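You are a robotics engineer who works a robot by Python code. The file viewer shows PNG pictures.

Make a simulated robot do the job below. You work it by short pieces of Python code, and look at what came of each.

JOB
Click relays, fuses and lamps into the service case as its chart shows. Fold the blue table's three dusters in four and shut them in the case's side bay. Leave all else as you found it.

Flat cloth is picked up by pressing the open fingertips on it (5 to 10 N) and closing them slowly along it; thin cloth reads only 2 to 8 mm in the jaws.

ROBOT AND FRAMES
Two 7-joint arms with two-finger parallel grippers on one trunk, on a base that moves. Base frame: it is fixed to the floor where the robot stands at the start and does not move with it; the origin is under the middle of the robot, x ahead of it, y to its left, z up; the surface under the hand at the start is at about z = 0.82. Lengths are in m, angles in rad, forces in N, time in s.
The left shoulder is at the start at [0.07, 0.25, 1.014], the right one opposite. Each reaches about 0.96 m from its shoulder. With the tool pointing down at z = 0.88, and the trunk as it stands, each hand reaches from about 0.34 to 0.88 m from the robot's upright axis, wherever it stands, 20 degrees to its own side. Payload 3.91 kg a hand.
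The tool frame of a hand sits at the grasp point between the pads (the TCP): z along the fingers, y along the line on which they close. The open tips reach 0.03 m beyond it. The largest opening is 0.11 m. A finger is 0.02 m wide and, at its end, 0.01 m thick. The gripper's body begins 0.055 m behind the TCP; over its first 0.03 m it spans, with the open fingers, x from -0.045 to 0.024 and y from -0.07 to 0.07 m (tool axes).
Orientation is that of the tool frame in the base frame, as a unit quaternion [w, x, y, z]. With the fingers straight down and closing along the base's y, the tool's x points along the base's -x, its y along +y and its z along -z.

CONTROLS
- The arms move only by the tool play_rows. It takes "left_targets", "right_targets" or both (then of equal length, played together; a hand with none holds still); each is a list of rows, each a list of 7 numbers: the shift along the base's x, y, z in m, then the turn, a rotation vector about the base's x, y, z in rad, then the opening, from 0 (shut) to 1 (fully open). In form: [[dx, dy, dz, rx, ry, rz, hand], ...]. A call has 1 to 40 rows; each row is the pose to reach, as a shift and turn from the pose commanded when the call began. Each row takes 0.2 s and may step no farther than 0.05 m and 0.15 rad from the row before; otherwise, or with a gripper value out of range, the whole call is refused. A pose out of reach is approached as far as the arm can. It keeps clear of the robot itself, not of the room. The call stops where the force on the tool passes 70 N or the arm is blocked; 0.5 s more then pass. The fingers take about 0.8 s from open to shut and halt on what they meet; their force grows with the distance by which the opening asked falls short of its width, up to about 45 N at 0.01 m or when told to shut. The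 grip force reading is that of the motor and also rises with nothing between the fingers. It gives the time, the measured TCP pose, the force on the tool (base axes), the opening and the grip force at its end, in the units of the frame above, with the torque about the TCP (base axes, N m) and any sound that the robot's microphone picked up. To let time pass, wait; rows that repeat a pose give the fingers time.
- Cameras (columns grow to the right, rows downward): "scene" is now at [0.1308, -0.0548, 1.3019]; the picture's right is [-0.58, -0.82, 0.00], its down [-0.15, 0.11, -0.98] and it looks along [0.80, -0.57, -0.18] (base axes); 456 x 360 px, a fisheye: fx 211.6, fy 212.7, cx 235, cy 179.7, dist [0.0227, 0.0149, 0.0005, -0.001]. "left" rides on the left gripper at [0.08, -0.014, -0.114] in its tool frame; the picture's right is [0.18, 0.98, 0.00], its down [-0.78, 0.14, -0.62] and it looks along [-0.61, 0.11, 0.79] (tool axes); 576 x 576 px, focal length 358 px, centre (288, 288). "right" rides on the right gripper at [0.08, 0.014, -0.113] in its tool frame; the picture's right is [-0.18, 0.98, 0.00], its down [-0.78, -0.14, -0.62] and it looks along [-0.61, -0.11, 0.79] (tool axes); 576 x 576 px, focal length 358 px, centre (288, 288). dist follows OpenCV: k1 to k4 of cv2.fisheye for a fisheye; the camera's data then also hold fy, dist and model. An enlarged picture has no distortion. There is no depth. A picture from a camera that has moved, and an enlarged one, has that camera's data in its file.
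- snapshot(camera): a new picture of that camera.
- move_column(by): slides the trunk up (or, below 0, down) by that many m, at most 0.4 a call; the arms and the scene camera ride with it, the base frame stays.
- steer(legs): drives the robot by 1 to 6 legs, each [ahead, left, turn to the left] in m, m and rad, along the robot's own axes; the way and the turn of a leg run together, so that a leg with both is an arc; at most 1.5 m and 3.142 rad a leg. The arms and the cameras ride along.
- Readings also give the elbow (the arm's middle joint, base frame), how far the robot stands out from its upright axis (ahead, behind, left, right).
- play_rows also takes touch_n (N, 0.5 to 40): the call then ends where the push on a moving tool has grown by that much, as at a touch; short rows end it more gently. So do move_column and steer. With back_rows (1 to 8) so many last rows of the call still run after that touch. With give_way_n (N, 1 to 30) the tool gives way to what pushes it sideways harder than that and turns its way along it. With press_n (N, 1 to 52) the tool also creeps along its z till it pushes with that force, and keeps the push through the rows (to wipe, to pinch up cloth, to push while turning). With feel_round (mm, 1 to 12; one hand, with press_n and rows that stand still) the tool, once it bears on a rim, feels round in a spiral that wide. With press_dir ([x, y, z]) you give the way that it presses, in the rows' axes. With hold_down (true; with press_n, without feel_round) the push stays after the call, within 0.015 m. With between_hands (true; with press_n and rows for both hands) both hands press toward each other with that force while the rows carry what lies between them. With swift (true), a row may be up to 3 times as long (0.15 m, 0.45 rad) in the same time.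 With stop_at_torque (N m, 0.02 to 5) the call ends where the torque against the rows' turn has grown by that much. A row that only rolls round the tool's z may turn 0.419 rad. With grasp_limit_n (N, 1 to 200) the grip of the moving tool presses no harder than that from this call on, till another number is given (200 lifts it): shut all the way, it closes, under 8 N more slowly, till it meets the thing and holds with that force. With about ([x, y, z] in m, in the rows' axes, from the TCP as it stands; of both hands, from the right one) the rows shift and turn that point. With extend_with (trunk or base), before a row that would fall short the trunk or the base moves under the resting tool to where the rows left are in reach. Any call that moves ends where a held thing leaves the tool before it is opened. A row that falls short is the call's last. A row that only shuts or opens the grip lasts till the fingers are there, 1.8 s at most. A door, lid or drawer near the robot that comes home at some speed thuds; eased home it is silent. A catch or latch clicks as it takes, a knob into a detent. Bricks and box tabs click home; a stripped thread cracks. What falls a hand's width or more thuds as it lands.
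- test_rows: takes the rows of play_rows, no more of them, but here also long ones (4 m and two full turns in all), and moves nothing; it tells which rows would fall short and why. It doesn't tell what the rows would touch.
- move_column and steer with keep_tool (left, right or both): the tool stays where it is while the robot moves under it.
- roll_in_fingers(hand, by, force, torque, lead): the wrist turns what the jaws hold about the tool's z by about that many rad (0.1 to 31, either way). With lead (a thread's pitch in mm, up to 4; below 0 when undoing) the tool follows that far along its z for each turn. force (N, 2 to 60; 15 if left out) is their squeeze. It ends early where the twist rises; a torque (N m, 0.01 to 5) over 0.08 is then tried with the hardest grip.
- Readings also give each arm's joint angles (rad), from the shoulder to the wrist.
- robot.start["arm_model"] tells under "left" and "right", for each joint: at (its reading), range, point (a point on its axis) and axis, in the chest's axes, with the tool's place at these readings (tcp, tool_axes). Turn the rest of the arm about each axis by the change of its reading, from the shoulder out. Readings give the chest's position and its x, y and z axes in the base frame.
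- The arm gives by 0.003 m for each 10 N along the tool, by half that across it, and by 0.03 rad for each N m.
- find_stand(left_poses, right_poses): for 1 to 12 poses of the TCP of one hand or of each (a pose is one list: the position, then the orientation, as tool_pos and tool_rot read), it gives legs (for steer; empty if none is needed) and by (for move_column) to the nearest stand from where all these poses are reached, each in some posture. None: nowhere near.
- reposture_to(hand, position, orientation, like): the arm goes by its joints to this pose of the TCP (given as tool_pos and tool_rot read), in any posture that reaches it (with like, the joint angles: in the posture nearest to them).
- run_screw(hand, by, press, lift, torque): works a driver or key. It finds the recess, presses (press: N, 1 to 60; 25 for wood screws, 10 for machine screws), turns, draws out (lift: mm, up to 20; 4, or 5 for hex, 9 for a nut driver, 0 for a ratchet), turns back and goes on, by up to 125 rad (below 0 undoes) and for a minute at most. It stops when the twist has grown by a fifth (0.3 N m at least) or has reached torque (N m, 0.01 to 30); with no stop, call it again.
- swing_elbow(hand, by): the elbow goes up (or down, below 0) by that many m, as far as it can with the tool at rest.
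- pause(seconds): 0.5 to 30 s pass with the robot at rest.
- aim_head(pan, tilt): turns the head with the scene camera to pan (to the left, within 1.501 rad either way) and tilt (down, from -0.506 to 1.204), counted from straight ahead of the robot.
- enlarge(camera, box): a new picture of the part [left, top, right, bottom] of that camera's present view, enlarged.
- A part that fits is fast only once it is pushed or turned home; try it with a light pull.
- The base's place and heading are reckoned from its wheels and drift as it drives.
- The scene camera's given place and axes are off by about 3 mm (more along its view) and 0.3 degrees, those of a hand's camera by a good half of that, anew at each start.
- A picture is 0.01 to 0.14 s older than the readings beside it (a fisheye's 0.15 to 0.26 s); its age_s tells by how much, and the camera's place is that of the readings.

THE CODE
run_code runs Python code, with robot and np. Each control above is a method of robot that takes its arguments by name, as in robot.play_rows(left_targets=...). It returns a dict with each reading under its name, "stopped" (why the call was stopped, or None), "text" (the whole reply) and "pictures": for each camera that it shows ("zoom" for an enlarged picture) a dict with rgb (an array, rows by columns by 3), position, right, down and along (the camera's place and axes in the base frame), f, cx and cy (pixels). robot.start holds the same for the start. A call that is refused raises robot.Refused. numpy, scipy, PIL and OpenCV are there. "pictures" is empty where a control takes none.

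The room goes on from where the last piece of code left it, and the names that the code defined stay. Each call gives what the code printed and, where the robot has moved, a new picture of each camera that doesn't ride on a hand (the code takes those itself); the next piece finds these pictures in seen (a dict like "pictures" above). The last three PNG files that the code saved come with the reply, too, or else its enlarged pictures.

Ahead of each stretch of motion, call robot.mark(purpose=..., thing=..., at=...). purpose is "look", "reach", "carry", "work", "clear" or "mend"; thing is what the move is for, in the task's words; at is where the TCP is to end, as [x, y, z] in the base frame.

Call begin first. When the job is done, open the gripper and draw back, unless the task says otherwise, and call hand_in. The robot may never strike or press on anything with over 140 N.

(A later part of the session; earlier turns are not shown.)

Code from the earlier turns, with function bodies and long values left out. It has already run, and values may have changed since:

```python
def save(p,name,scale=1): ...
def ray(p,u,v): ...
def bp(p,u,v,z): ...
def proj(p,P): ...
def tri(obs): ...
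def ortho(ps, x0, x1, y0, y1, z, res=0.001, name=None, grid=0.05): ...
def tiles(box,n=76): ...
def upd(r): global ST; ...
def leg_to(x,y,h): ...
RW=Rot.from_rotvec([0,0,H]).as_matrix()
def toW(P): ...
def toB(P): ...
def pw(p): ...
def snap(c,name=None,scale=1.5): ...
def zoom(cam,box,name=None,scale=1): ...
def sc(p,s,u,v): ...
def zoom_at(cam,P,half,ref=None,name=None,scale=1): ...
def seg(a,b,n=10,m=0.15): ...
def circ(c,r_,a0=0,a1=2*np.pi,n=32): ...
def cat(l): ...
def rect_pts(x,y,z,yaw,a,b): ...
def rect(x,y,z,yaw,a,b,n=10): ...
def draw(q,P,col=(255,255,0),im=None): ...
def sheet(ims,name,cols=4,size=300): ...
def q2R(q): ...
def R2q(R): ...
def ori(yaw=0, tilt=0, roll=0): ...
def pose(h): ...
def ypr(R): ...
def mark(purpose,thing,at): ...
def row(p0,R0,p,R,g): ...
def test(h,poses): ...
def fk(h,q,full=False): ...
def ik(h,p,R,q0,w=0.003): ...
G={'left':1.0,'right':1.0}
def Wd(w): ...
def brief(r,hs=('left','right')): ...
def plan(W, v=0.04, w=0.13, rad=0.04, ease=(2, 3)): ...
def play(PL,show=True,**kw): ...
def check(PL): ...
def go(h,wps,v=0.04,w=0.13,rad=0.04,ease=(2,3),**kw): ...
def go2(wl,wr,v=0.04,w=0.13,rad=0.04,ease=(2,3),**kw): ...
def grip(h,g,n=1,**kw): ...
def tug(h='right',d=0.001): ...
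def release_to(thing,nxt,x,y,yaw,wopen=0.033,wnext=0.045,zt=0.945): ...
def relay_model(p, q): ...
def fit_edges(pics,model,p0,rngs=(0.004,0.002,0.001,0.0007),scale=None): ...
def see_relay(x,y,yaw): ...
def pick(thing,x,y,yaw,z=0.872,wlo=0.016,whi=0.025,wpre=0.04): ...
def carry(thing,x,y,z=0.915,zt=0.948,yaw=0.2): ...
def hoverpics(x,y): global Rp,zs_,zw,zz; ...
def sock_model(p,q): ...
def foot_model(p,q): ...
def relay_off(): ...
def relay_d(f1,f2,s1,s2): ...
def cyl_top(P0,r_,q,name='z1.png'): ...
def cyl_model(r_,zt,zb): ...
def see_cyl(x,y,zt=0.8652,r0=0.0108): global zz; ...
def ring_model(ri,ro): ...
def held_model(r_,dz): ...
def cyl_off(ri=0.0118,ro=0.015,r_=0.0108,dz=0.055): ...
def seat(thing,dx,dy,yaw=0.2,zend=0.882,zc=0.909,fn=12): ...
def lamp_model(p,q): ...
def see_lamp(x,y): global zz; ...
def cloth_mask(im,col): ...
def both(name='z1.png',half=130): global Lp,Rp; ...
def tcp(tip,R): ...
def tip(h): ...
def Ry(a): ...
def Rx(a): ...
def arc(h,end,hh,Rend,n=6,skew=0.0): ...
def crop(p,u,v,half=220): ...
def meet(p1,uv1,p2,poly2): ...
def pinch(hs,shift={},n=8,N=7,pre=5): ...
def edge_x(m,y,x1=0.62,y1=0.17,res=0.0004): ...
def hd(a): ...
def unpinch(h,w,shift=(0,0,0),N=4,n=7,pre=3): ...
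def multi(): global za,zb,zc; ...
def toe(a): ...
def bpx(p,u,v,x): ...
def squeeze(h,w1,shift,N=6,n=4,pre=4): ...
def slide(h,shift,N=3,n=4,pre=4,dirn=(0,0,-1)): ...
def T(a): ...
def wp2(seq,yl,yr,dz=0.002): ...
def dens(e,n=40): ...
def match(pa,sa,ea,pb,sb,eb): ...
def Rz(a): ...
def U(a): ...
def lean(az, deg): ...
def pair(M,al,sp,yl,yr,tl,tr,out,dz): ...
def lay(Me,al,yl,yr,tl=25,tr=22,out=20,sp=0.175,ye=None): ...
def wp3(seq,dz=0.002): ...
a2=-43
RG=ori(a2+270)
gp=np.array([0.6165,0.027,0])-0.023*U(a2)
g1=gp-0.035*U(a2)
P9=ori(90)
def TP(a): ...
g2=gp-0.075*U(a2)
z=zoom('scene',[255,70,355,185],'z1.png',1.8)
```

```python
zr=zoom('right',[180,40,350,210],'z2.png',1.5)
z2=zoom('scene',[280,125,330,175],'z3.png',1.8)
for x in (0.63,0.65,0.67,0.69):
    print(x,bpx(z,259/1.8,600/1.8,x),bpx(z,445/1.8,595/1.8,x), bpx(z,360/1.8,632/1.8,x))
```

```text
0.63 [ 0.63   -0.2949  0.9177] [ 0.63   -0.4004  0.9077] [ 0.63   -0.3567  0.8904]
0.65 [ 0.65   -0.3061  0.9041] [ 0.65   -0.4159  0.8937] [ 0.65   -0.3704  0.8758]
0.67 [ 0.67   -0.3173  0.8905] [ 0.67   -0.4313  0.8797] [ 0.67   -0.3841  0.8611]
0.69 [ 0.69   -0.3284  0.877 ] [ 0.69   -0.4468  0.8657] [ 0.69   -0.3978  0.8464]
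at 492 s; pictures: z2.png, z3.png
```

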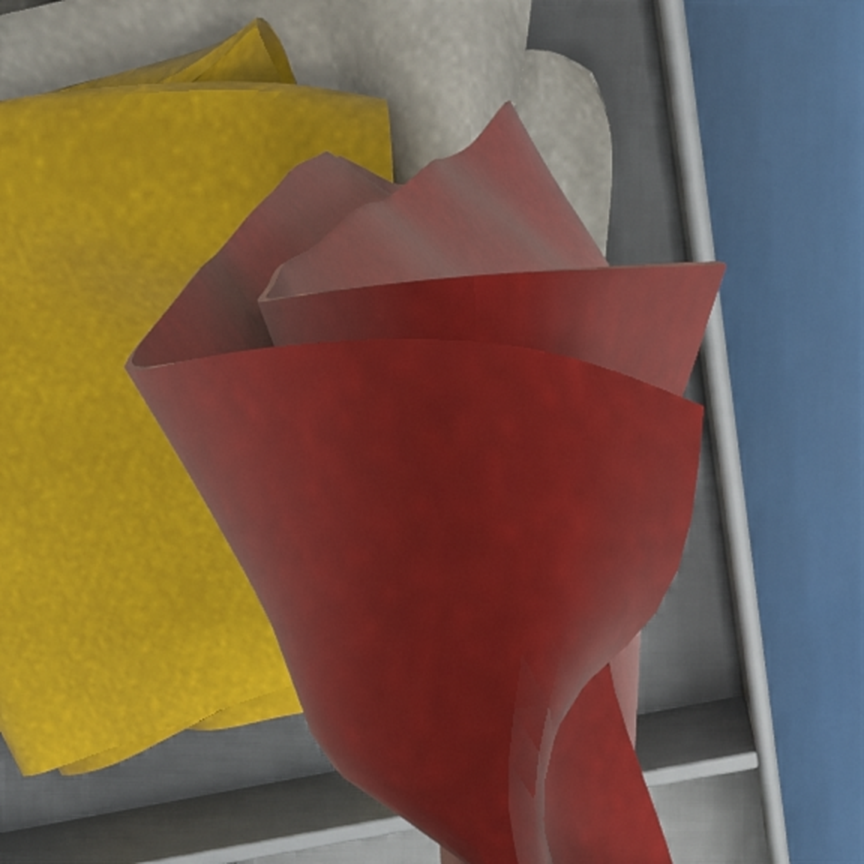

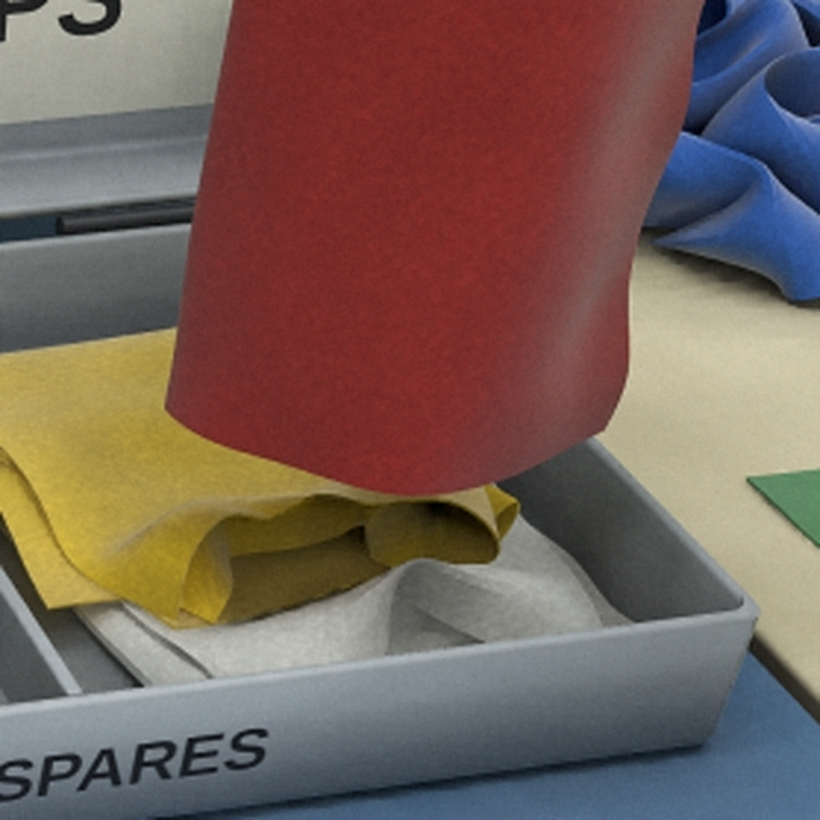

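```python
print(tri([sc(zr,1.5,510,102),sc(z2,1.8,606,430)]), bp(*sc(zr,1.5,328,153),0.895))
mark('work','red duster',tuple(tcp((0.770,-0.360,0.943),TP(-22))))
r=go('right',[(tcp((0.652,-0.360,1.066),P9),P9,None),(tcp((0.664,-0.360,1.047),P9),P9,None),(tcp((0.717,-0.360,0.992),TP(-10)),TP(-10),None),(tcp((0.770,-0.360,0.943),TP(-22)),TP(-22),None)],v=0.014,w=0.08,rad=0.015,ease=(2,3))
p2=snap('right','r1.png',1.2)
z=zoom('scene',[260,105,345,185],'z1.png',1.8)
o=ortho([p2],0.58,0.84,-0.48,-0.25,0.855,0.0004,'o1.png',0.02)
```

```text
(array([ 0.6428, -0.4096,  0.8922]), [[-0.8, 1.8], [1.1, 0.3]]) [ 0.6728 -0.4087  0.895 ]
t=495.0 stopped=None
 right p=[ 0.7583 -0.36    0.9703] ypr=[ 89.9  -0.2 -22. ] F=[-0.1  0.5  0.3] w=0.0028 gf=18.7 q=[ 2.11  0.72 -2.14  1.29 -1.32  1.16  2.06]
 right joints allow a turn about the tool's z of: [1.047, -5.061]
at 495 s; pictures: scene, r1.png, z1.png, o1.png
```

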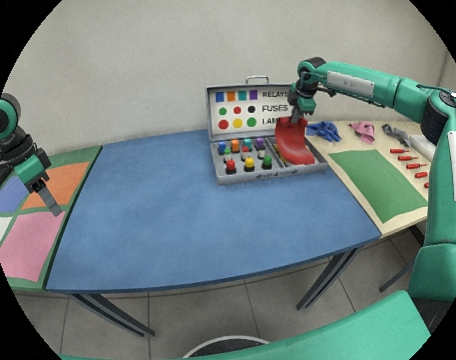

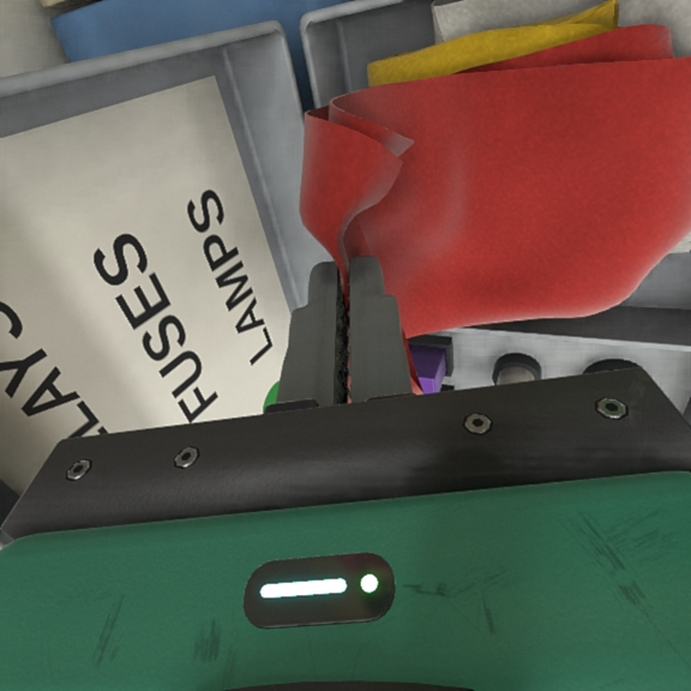

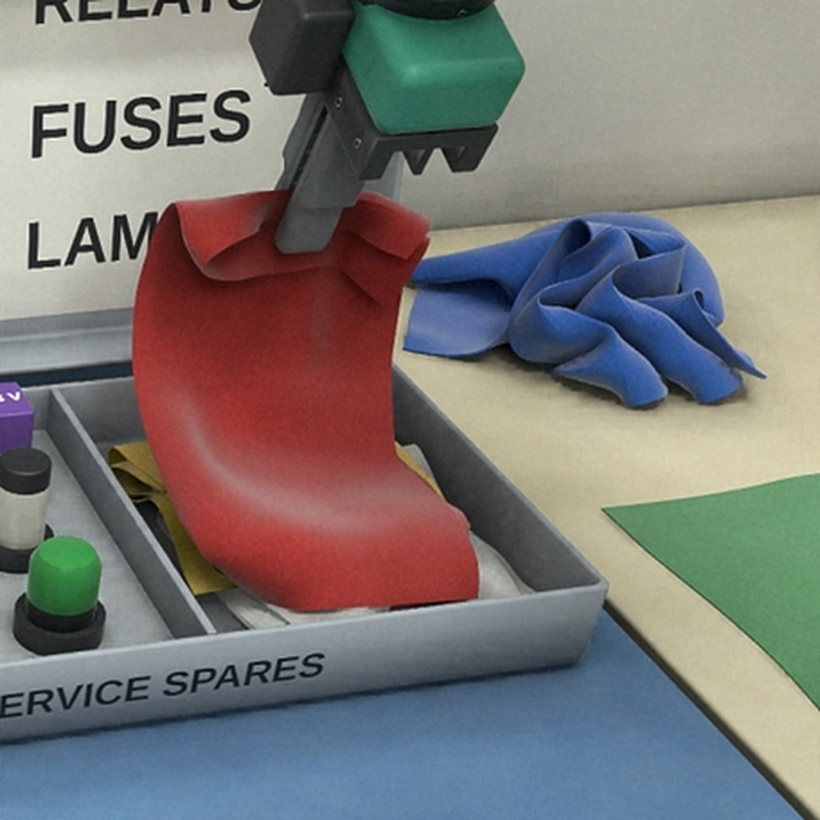

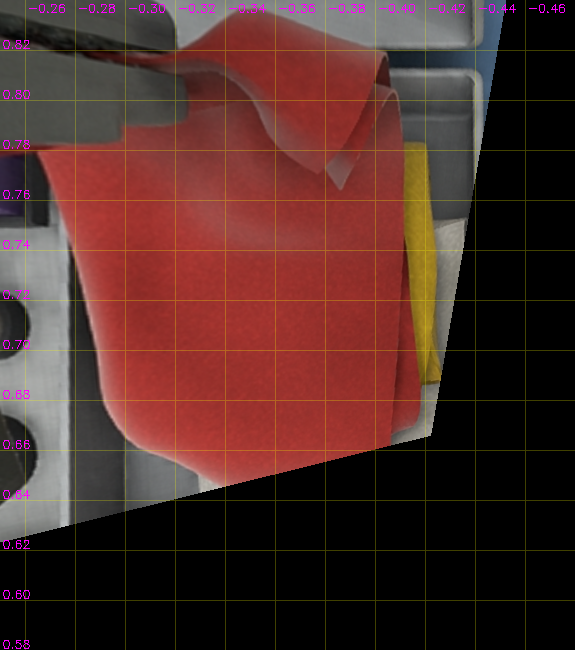

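```python
mark('work','red duster',tuple(tcp((0.682,-0.360,0.905),TP(-8))))
r=go('right',[(tcp((0.728,-0.360,0.943),TP(-20)),TP(-20),None),(tcp((0.682,-0.360,0.908),TP(-8)),TP(-8),None)],v=0.014,w=0.08,rad=0.025,ease=(2,3))
p2=snap('right','r1.png',1.2)
z=zoom('scene',[260,105,345,185],'z1.png',1.8)
o=ortho([p2],0.58,0.84,-0.48,-0.25,0.86,0.0004,'o1.png',0.02)
```

```text
t=497.4 stopped=None
 right p=[ 0.6774 -0.3601  0.938 ] ypr=[90.1  0.4 -8. ] F=[-0.2  0.3  0.2] w=0.0028 gf=17.9 q=[ 2.15  0.8  -2.18  1.46 -1.22  1.33  2.09]
 right joints allow a turn about the tool's z of: [0.873, -5.061]
at 497 s; pictures: scene, r1.png, z1.png, o1.png
```

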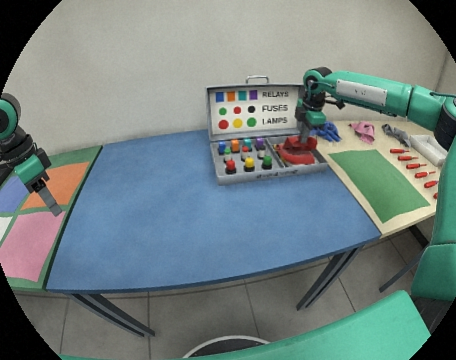

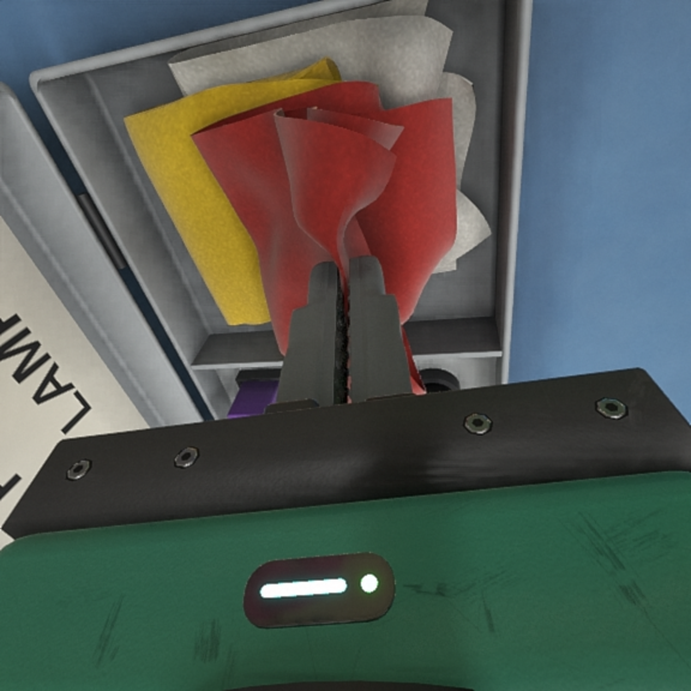

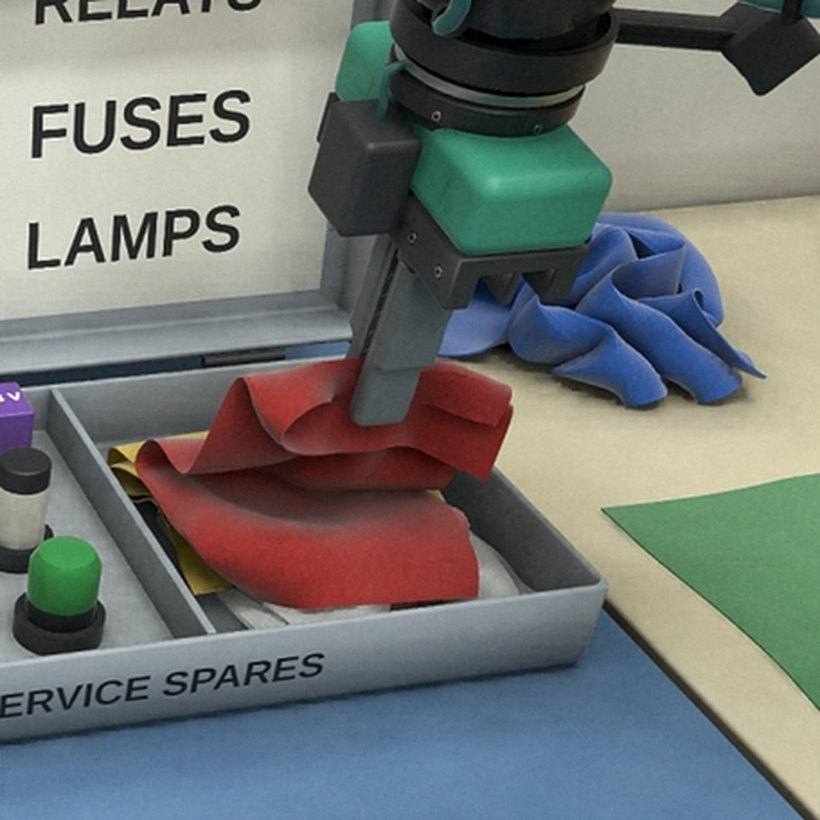

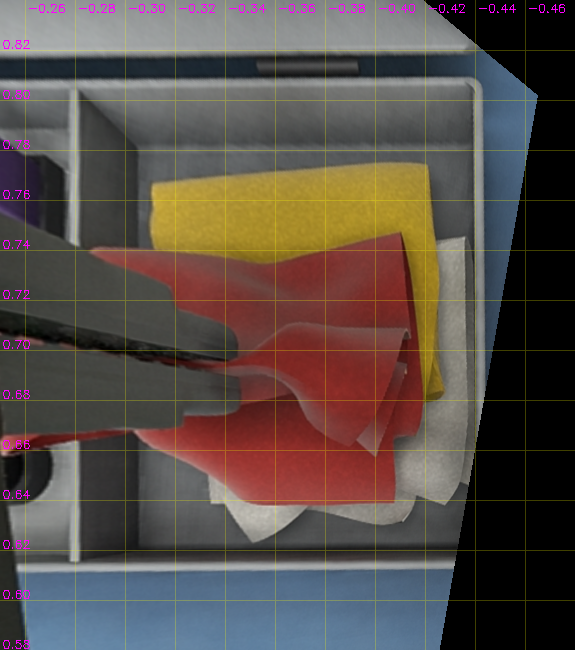

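```python
mark('work','red duster',(0.66,-0.361,0.868))
r=go('right',[(tcp((0.672,-0.361,0.893),TP(-3)),TP(-3),None),(tcp((0.678,-0.361,0.862),P9),P9,None)],v=0.012,w=0.08,rad=0.01,ease=(1,2))
p1=snap('right','r0.png',1.2)
r=unpinch('right',0.034,(-0.016,0,0),N=3.5,n=6,pre=10)
print(tip('right'))
p2=snap('right','r1.png',1.2)
z=zoom('scene',[260,105,345,185],'z1.png',1.8)
```

```text
t=499.1 stopped=None
 right p=[ 0.6781 -0.3615  0.8923] ypr=[90.2 -0.2 -0.4] F=[0.  0.3 0.5] w=0.0028 gf=18.2 q=[ 2.05  0.76 -2.17  1.38 -1.19  1.39  2.05]
 right joints allow a turn about the tool's z of: [1.047, -5.061]
t=502.9 stopped=None
 right p=[ 0.6624 -0.3611  0.8849] ypr=[89.7 -0.1 -0.2] F=[-0.1  0.4  0.1] w=0.0335 gf=0.0 q=[ 2.06  0.79 -2.18  1.45 -1.21  1.38  2.09]
 right joints allow a turn about the tool's z of: [1.047, -5.061]
[ 0.6625 -0.3612  0.8549]
at 503 s; pictures: scene, r0.png, r1.png, z1.png
```

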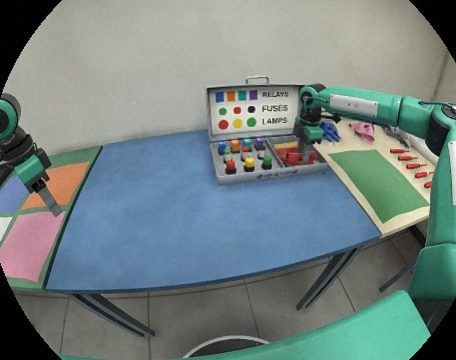

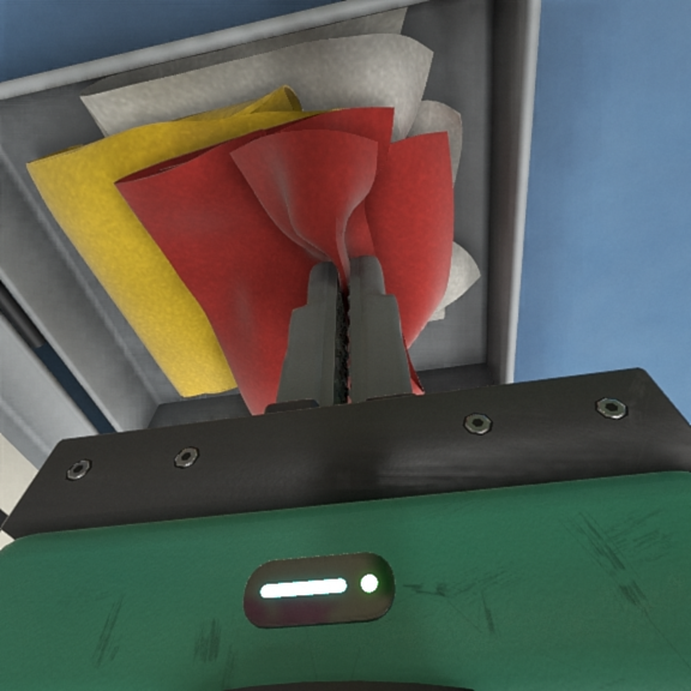

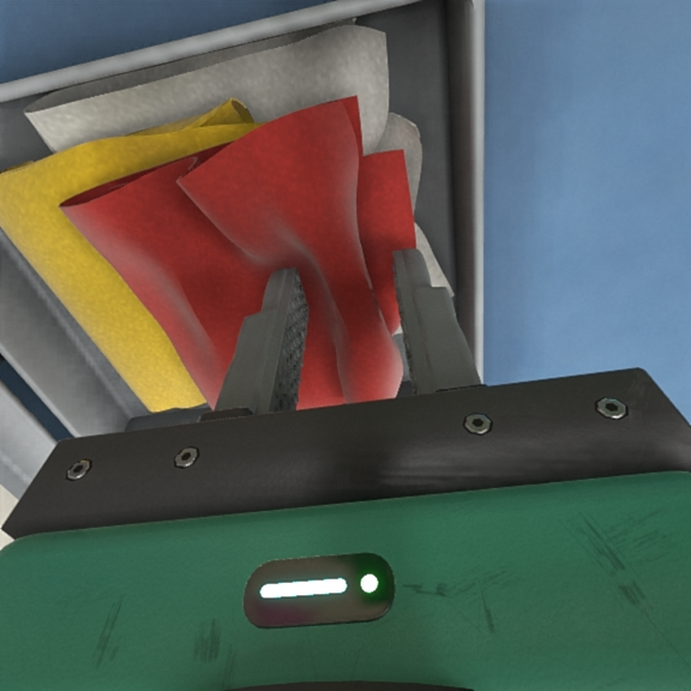

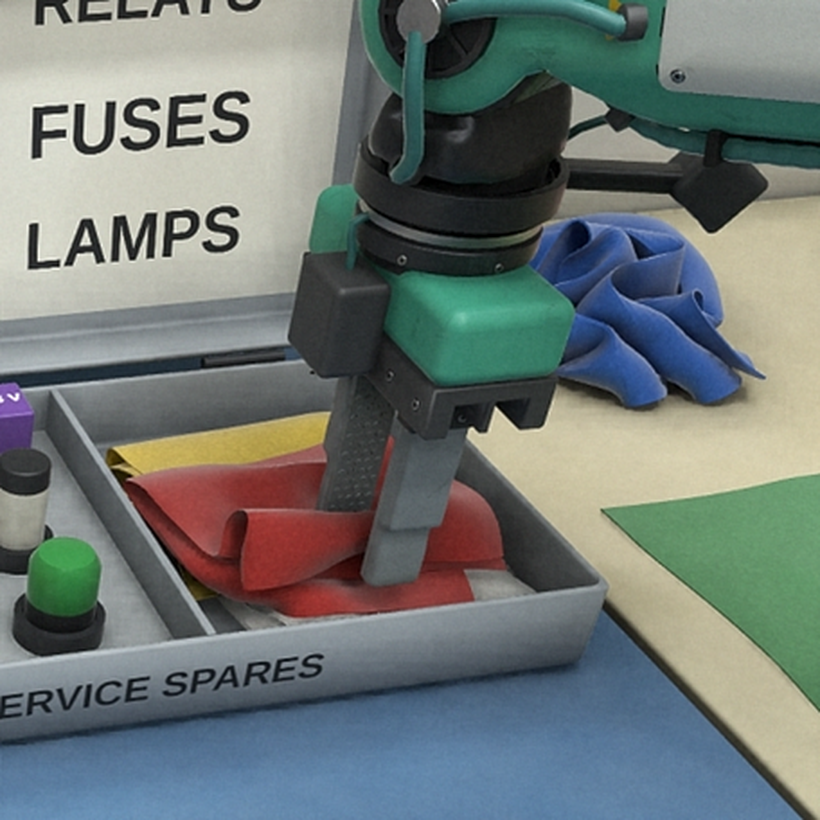

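```python
mark('clear','red duster',(0.655,-0.35,0.945))
r=go('right',[((0.660,-0.361,0.91),P9,None),((0.655,-0.352,0.945),P9,None)],v=0.015,rad=0.01,ease=(2,2))
zr=zoom('right',[60,0,400,300],'z2.png',1.5)
z=zoom('scene',[268,135,328,180],'z1.png',2)
o=ortho([zr],0.58,0.84,-0.48,-0.25,0.86,0.0003,'o1.png',0.02)
```

```text
t=504.4 stopped=None
 right p=[ 0.6548 -0.3519  0.9447] ypr=[90.2 -0.2 -0.1] F=[-0.2  0.3  0.2] w=0.0335 gf=0.0 q=[ 2.14  0.78 -2.14  1.44 -1.17  1.48  2.1 ]
 right joints allow a turn about the tool's z of: [1.047, -5.061]
at 504 s; pictures: scene, z2.png, z1.png, o1.png
```

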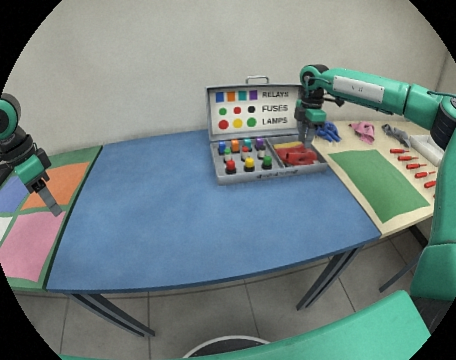

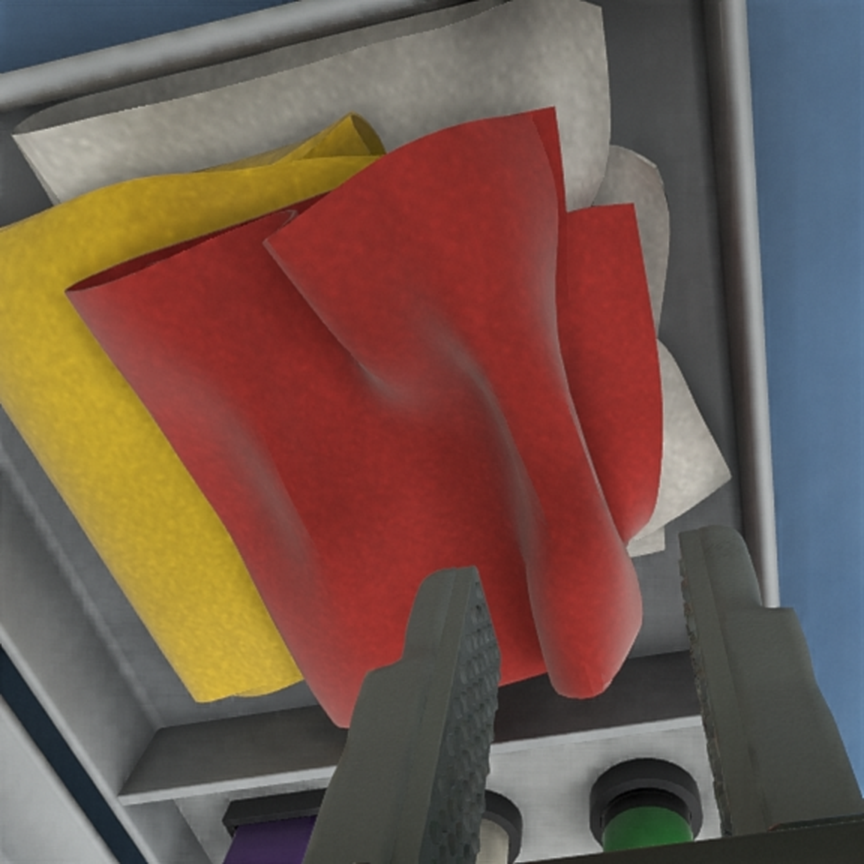

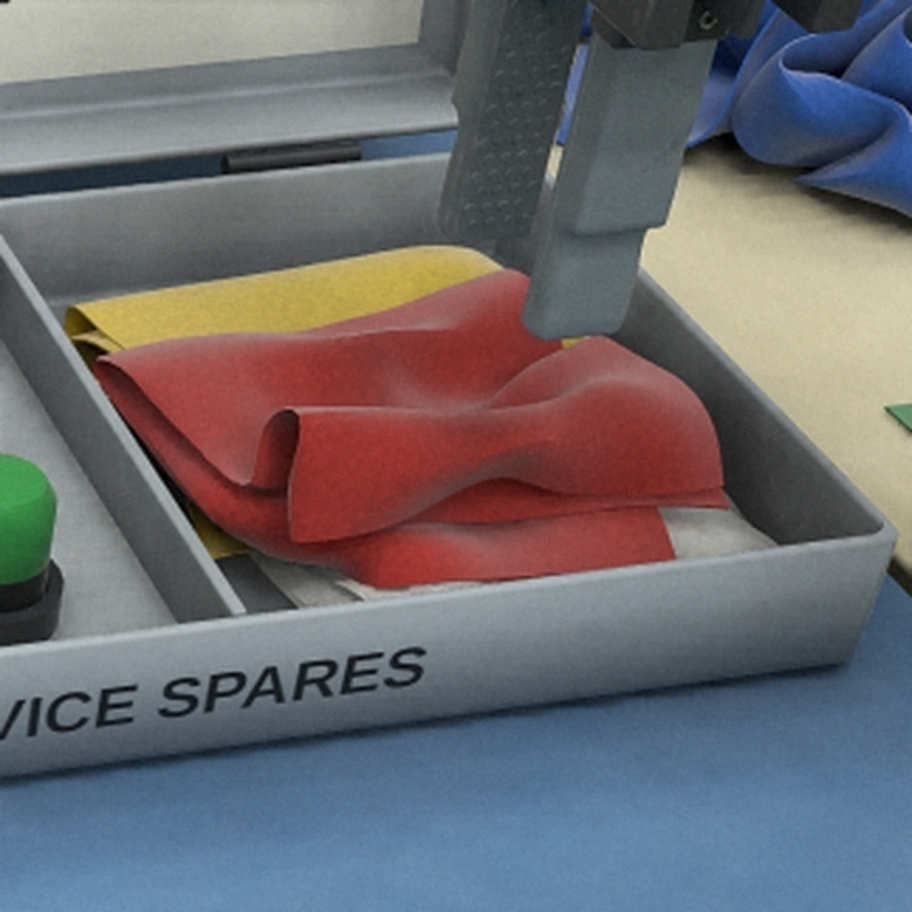

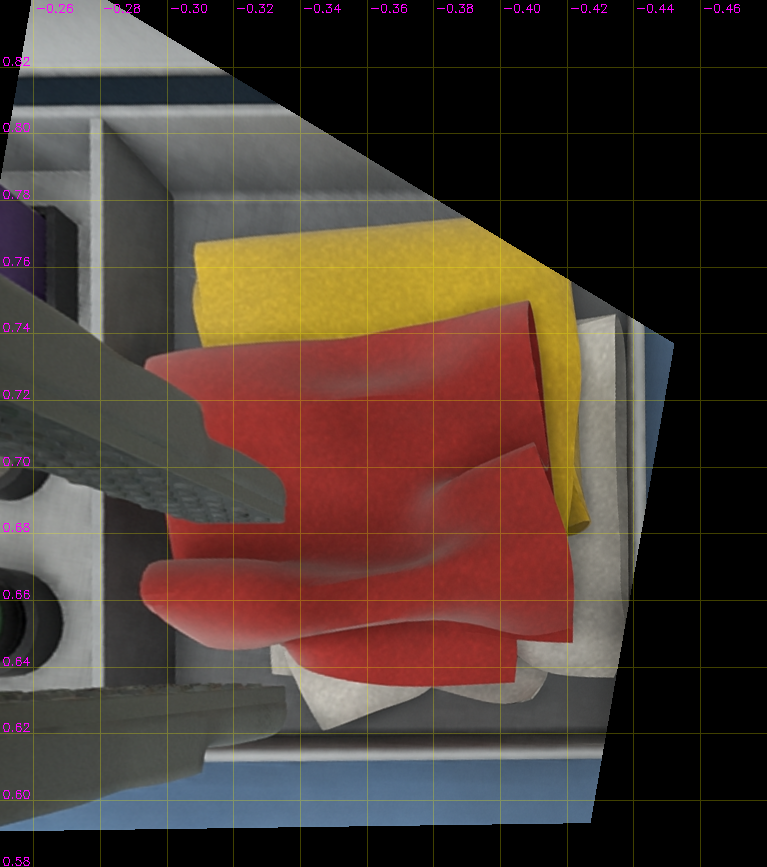

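```python
Rq=TP(-4)
mark('work','red duster',tuple(tcp((0.684,-0.355,0.838),Rq)))
r=go('right',[(tcp((0.690,-0.355,0.90),Rq),Rq,Wd(0.05)),(tcp((0.693,-0.355,0.88),Rq),Rq,None),(tcp((0.693,-0.355,0.846),Rq),Rq,None)],v=0.014,rad=0.01,ease=(2,2))
p1=snap('right','r0.png',1.2)
g0=G['right'];g1=Wd(0.07);s_=RW@np.array([-0.010,0,0])
rows=[[0,0,0,0,0,0,g0]]*6+[[*(s_*(i+1)/4),0,0,0,g0+(g1-g0)*(i+1)/4] for i in range(4)]+[[*s_,0,0,0,g1]]
r=upd(robot.play_rows(right_targets=[[float(x) for x in r_] for r_ in rows],press_n=3.5));G['right']=g1;brief(r,['right']);print(tip('right'))
p2=snap('right','r1.png',1.2)
z=zoom('scene',[268,135,328,180],'z1.png',2)
```

```text
t=506.6 stopped=None
 right p=[ 0.691  -0.355   0.8756] ypr=[90.   0.3 -3.5] F=[-0.3  0.4  0.8] w=0.0496 gf=0.2 q=[ 2.02  0.75 -2.17  1.38 -1.22  1.31  2.07]
 right joints allow a turn about the tool's z of: [1.047, -5.061]
t=509.1 stopped=None
 right p=[ 0.6817 -0.3551  0.8666] ypr=[90.1  0.1 -3.7] F=[-0.2  0.6  0.9] w=0.0700 gf=0.1 q=[ 2.02  0.77 -2.17  1.43 -1.24  1.3   2.1 ]
 right joints allow a turn about the tool's z of: [0.873, -5.061]
[ 0.6836 -0.355   0.8367]
at 509 s; pictures: scene, r0.png, r1.png, z1.png
```

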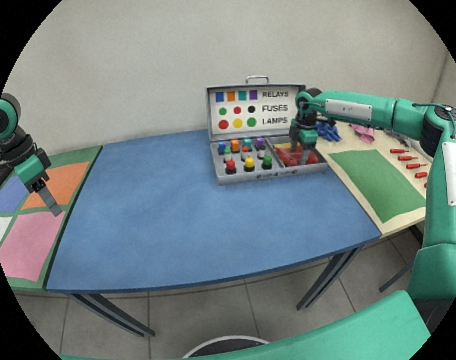

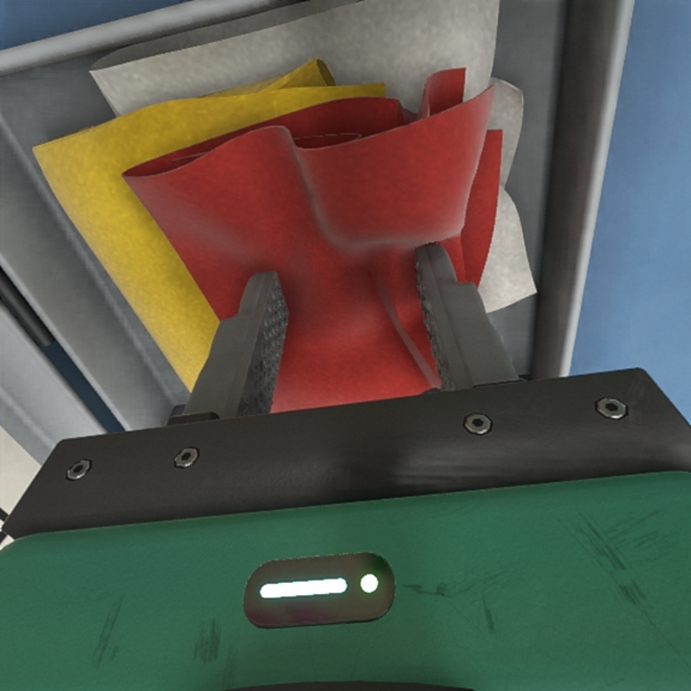

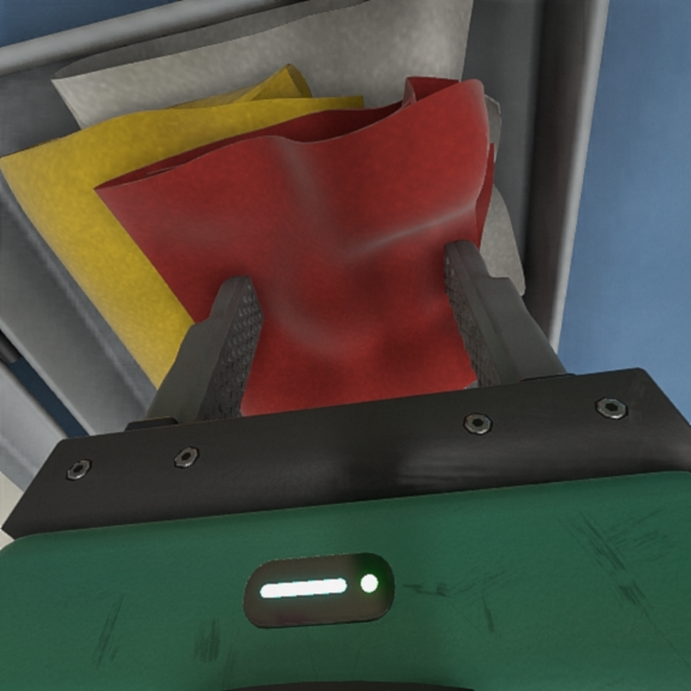

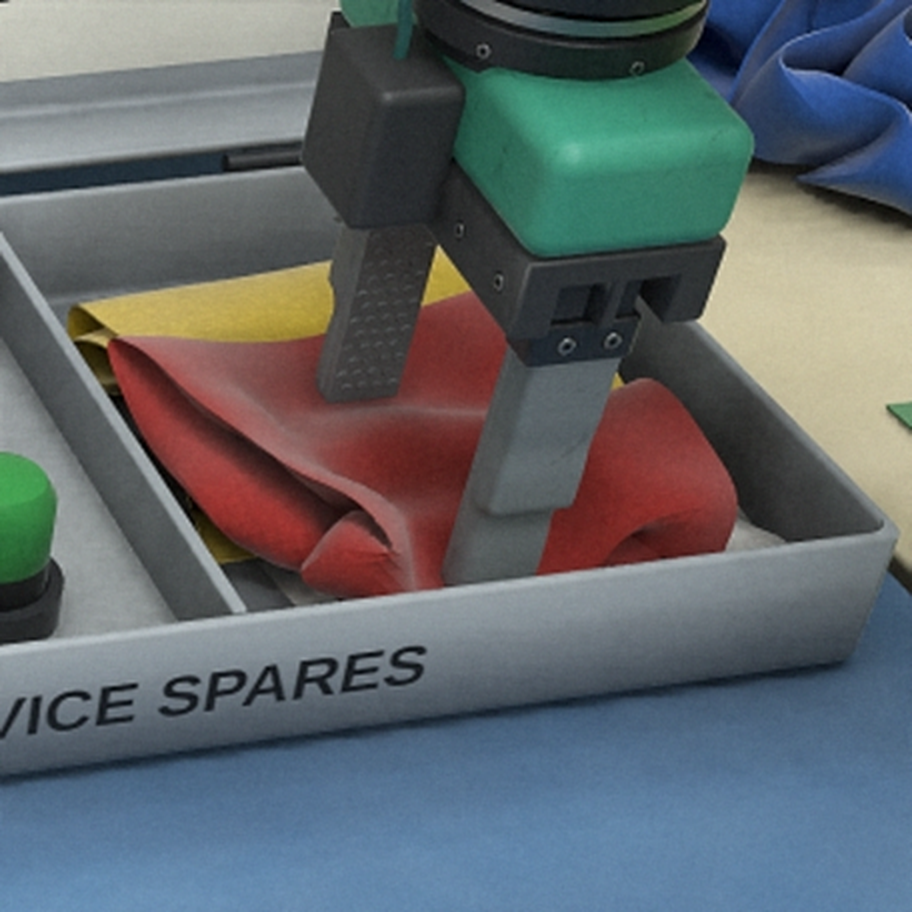

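```python
mark('clear','red duster',(0.665,-0.34,0.985))
p,_=pose('right')
r=go('right',[(p+[0,0,0.045],Rq,None),((0.665,-0.335,0.985),P9,None)],v=0.02,rad=0.02,ease=(2,3))
zr=zoom('right',[60,0,400,300],'z2.png',1.5)
z=zoom('scene',[268,135,328,180],'z1.png',2)
o=ortho([zr],0.58,0.84,-0.48,-0.25,0.857,0.0003,'o1.png',0.02)
```

```text
t=511.3 stopped=None
 right p=[ 0.6648 -0.3349  0.985 ] ypr=[90.1  0.3 -0.4] F=[-0.4  0.3  0.2] w=0.0700 gf=0.1 q=[ 2.17  0.73 -2.12  1.38 -1.12  1.53  2.09]
 right joints allow a turn about the tool's z of: [1.047, -5.061]
at 511 s; pictures: scene, z2.png, z1.png, o1.png
```

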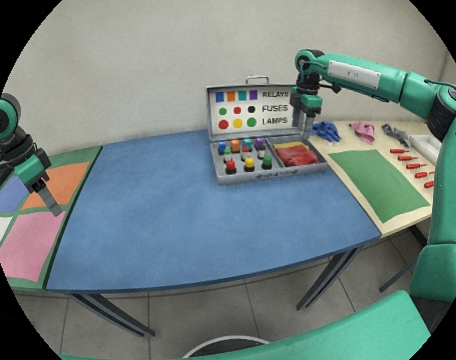

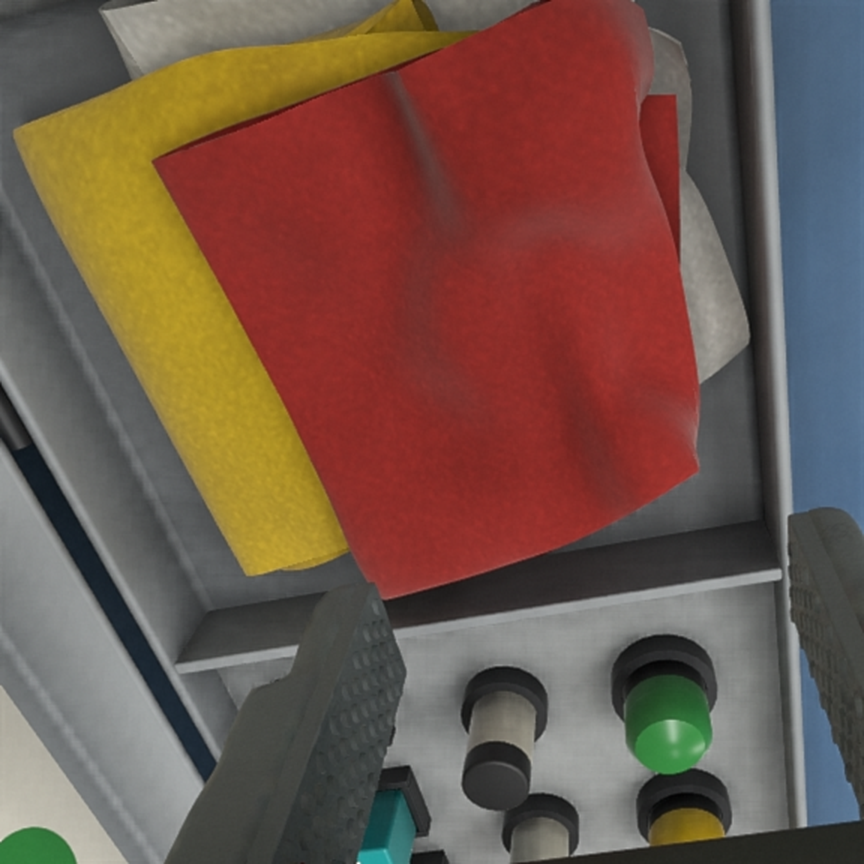

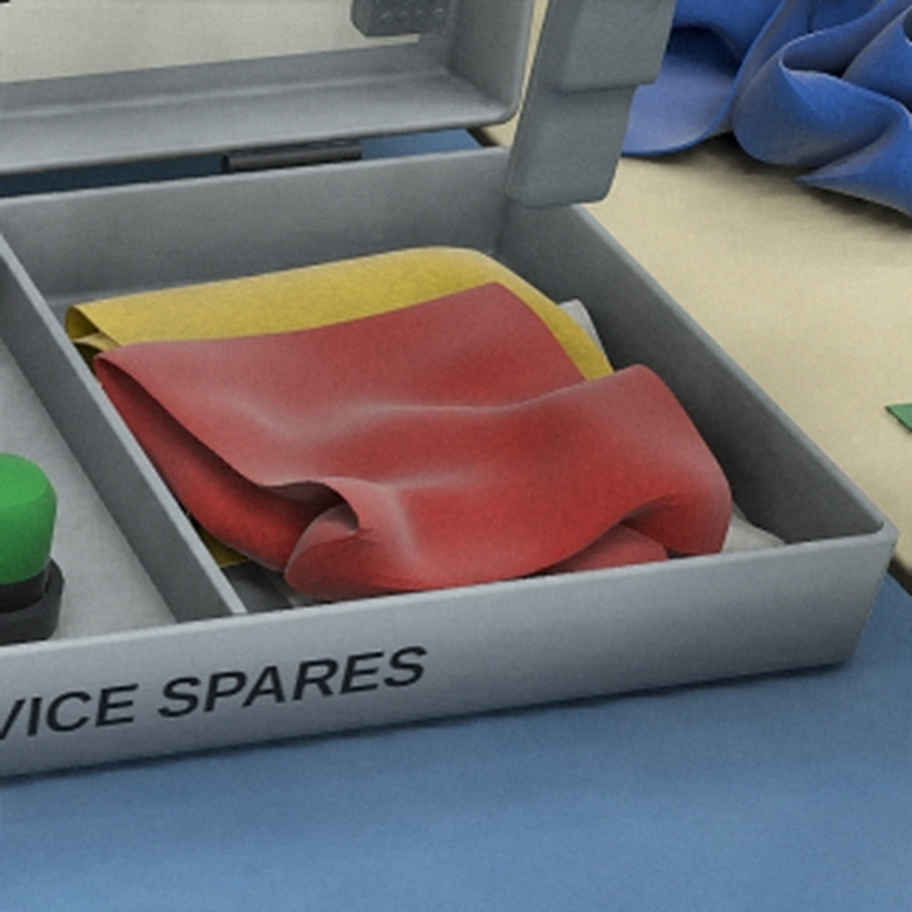

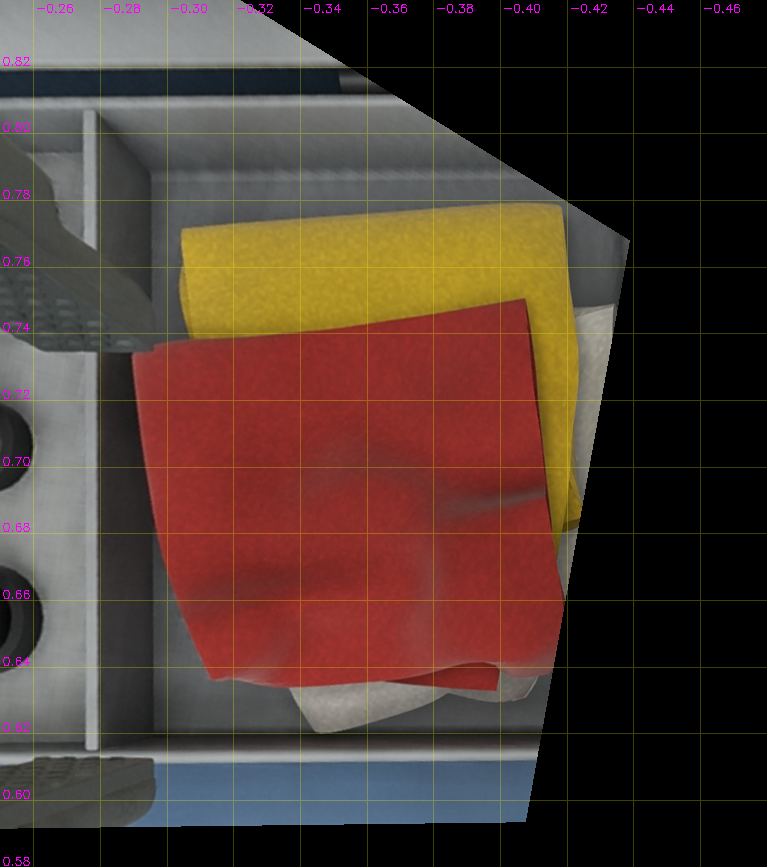

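```python
zc=zoom('scene',[200,68,320,188],'z1.png',2)
zh=zoom('scene',[235,65,285,100],'z2.png',2)
pr=snap('right','r0.png',1.5)
```

```text
at 511 s; pictures: z1.png, z2.png, r0.png
```

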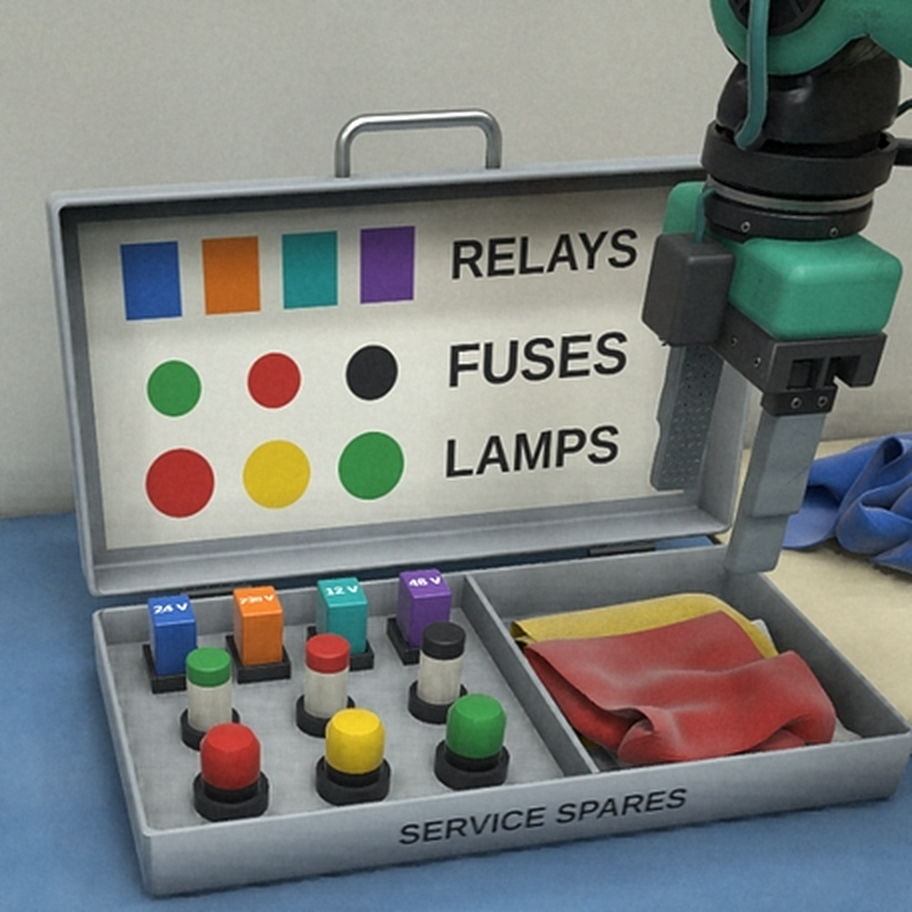

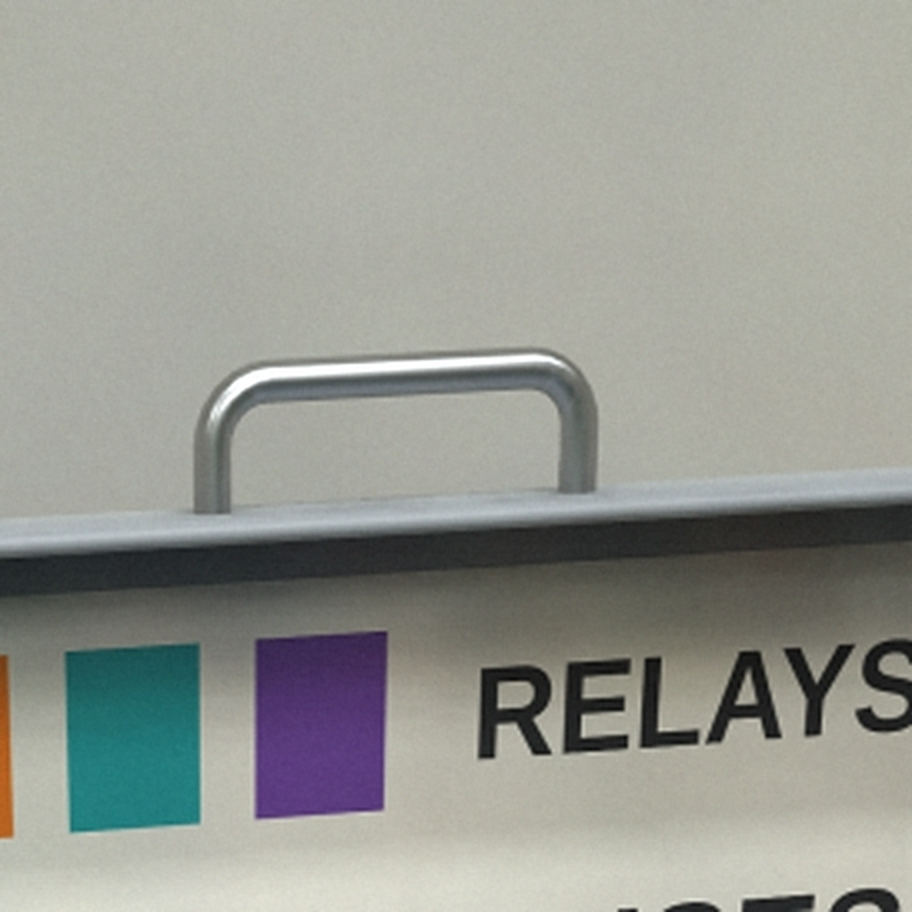

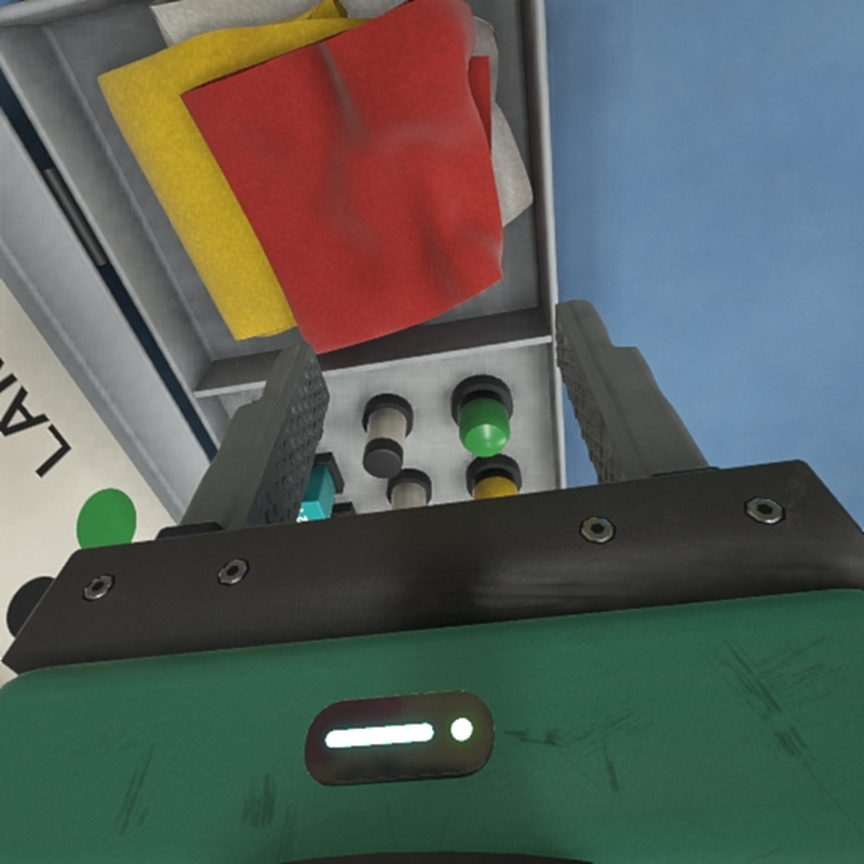

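```python
RH=TP(-50);dH=RH.apply([0,0,1]);Hb=np.array([0.877,-0.253,1.077])
mark('reach','lid of the service case',tuple(tcp(Hb-0.055*dH,RH)))
r=go('right',[(tcp((0.73,-0.29,1.085),TP(-25)),TP(-25),Wd(0.04)),(tcp(Hb-0.055*dH+[-0.02,0,0.005],RH),RH,Wd(0.024)),(tcp(Hb-0.055*dH,RH),RH,None)],v=0.035,w=0.12,rad=0.04)
pr=snap('right','r0.png',1.5)
zh2=zoom('scene',[235,55,285,100],'z2.png',2)
```

```text
t=514.0 stopped=None
 right p=[ 0.8124 -0.2529  1.1313] ypr=[ 89.8   0.1 -49.6] F=[-0.1  0.3  0.3] w=0.0239 gf=0.0 q=[ 2.22  0.56 -2.05  1.27 -1.58  0.96  2.34]
 right joints allow a turn about the tool's z of: [0.698, -5.236]
at 514 s; pictures: scene, r0.png, z2.png
```

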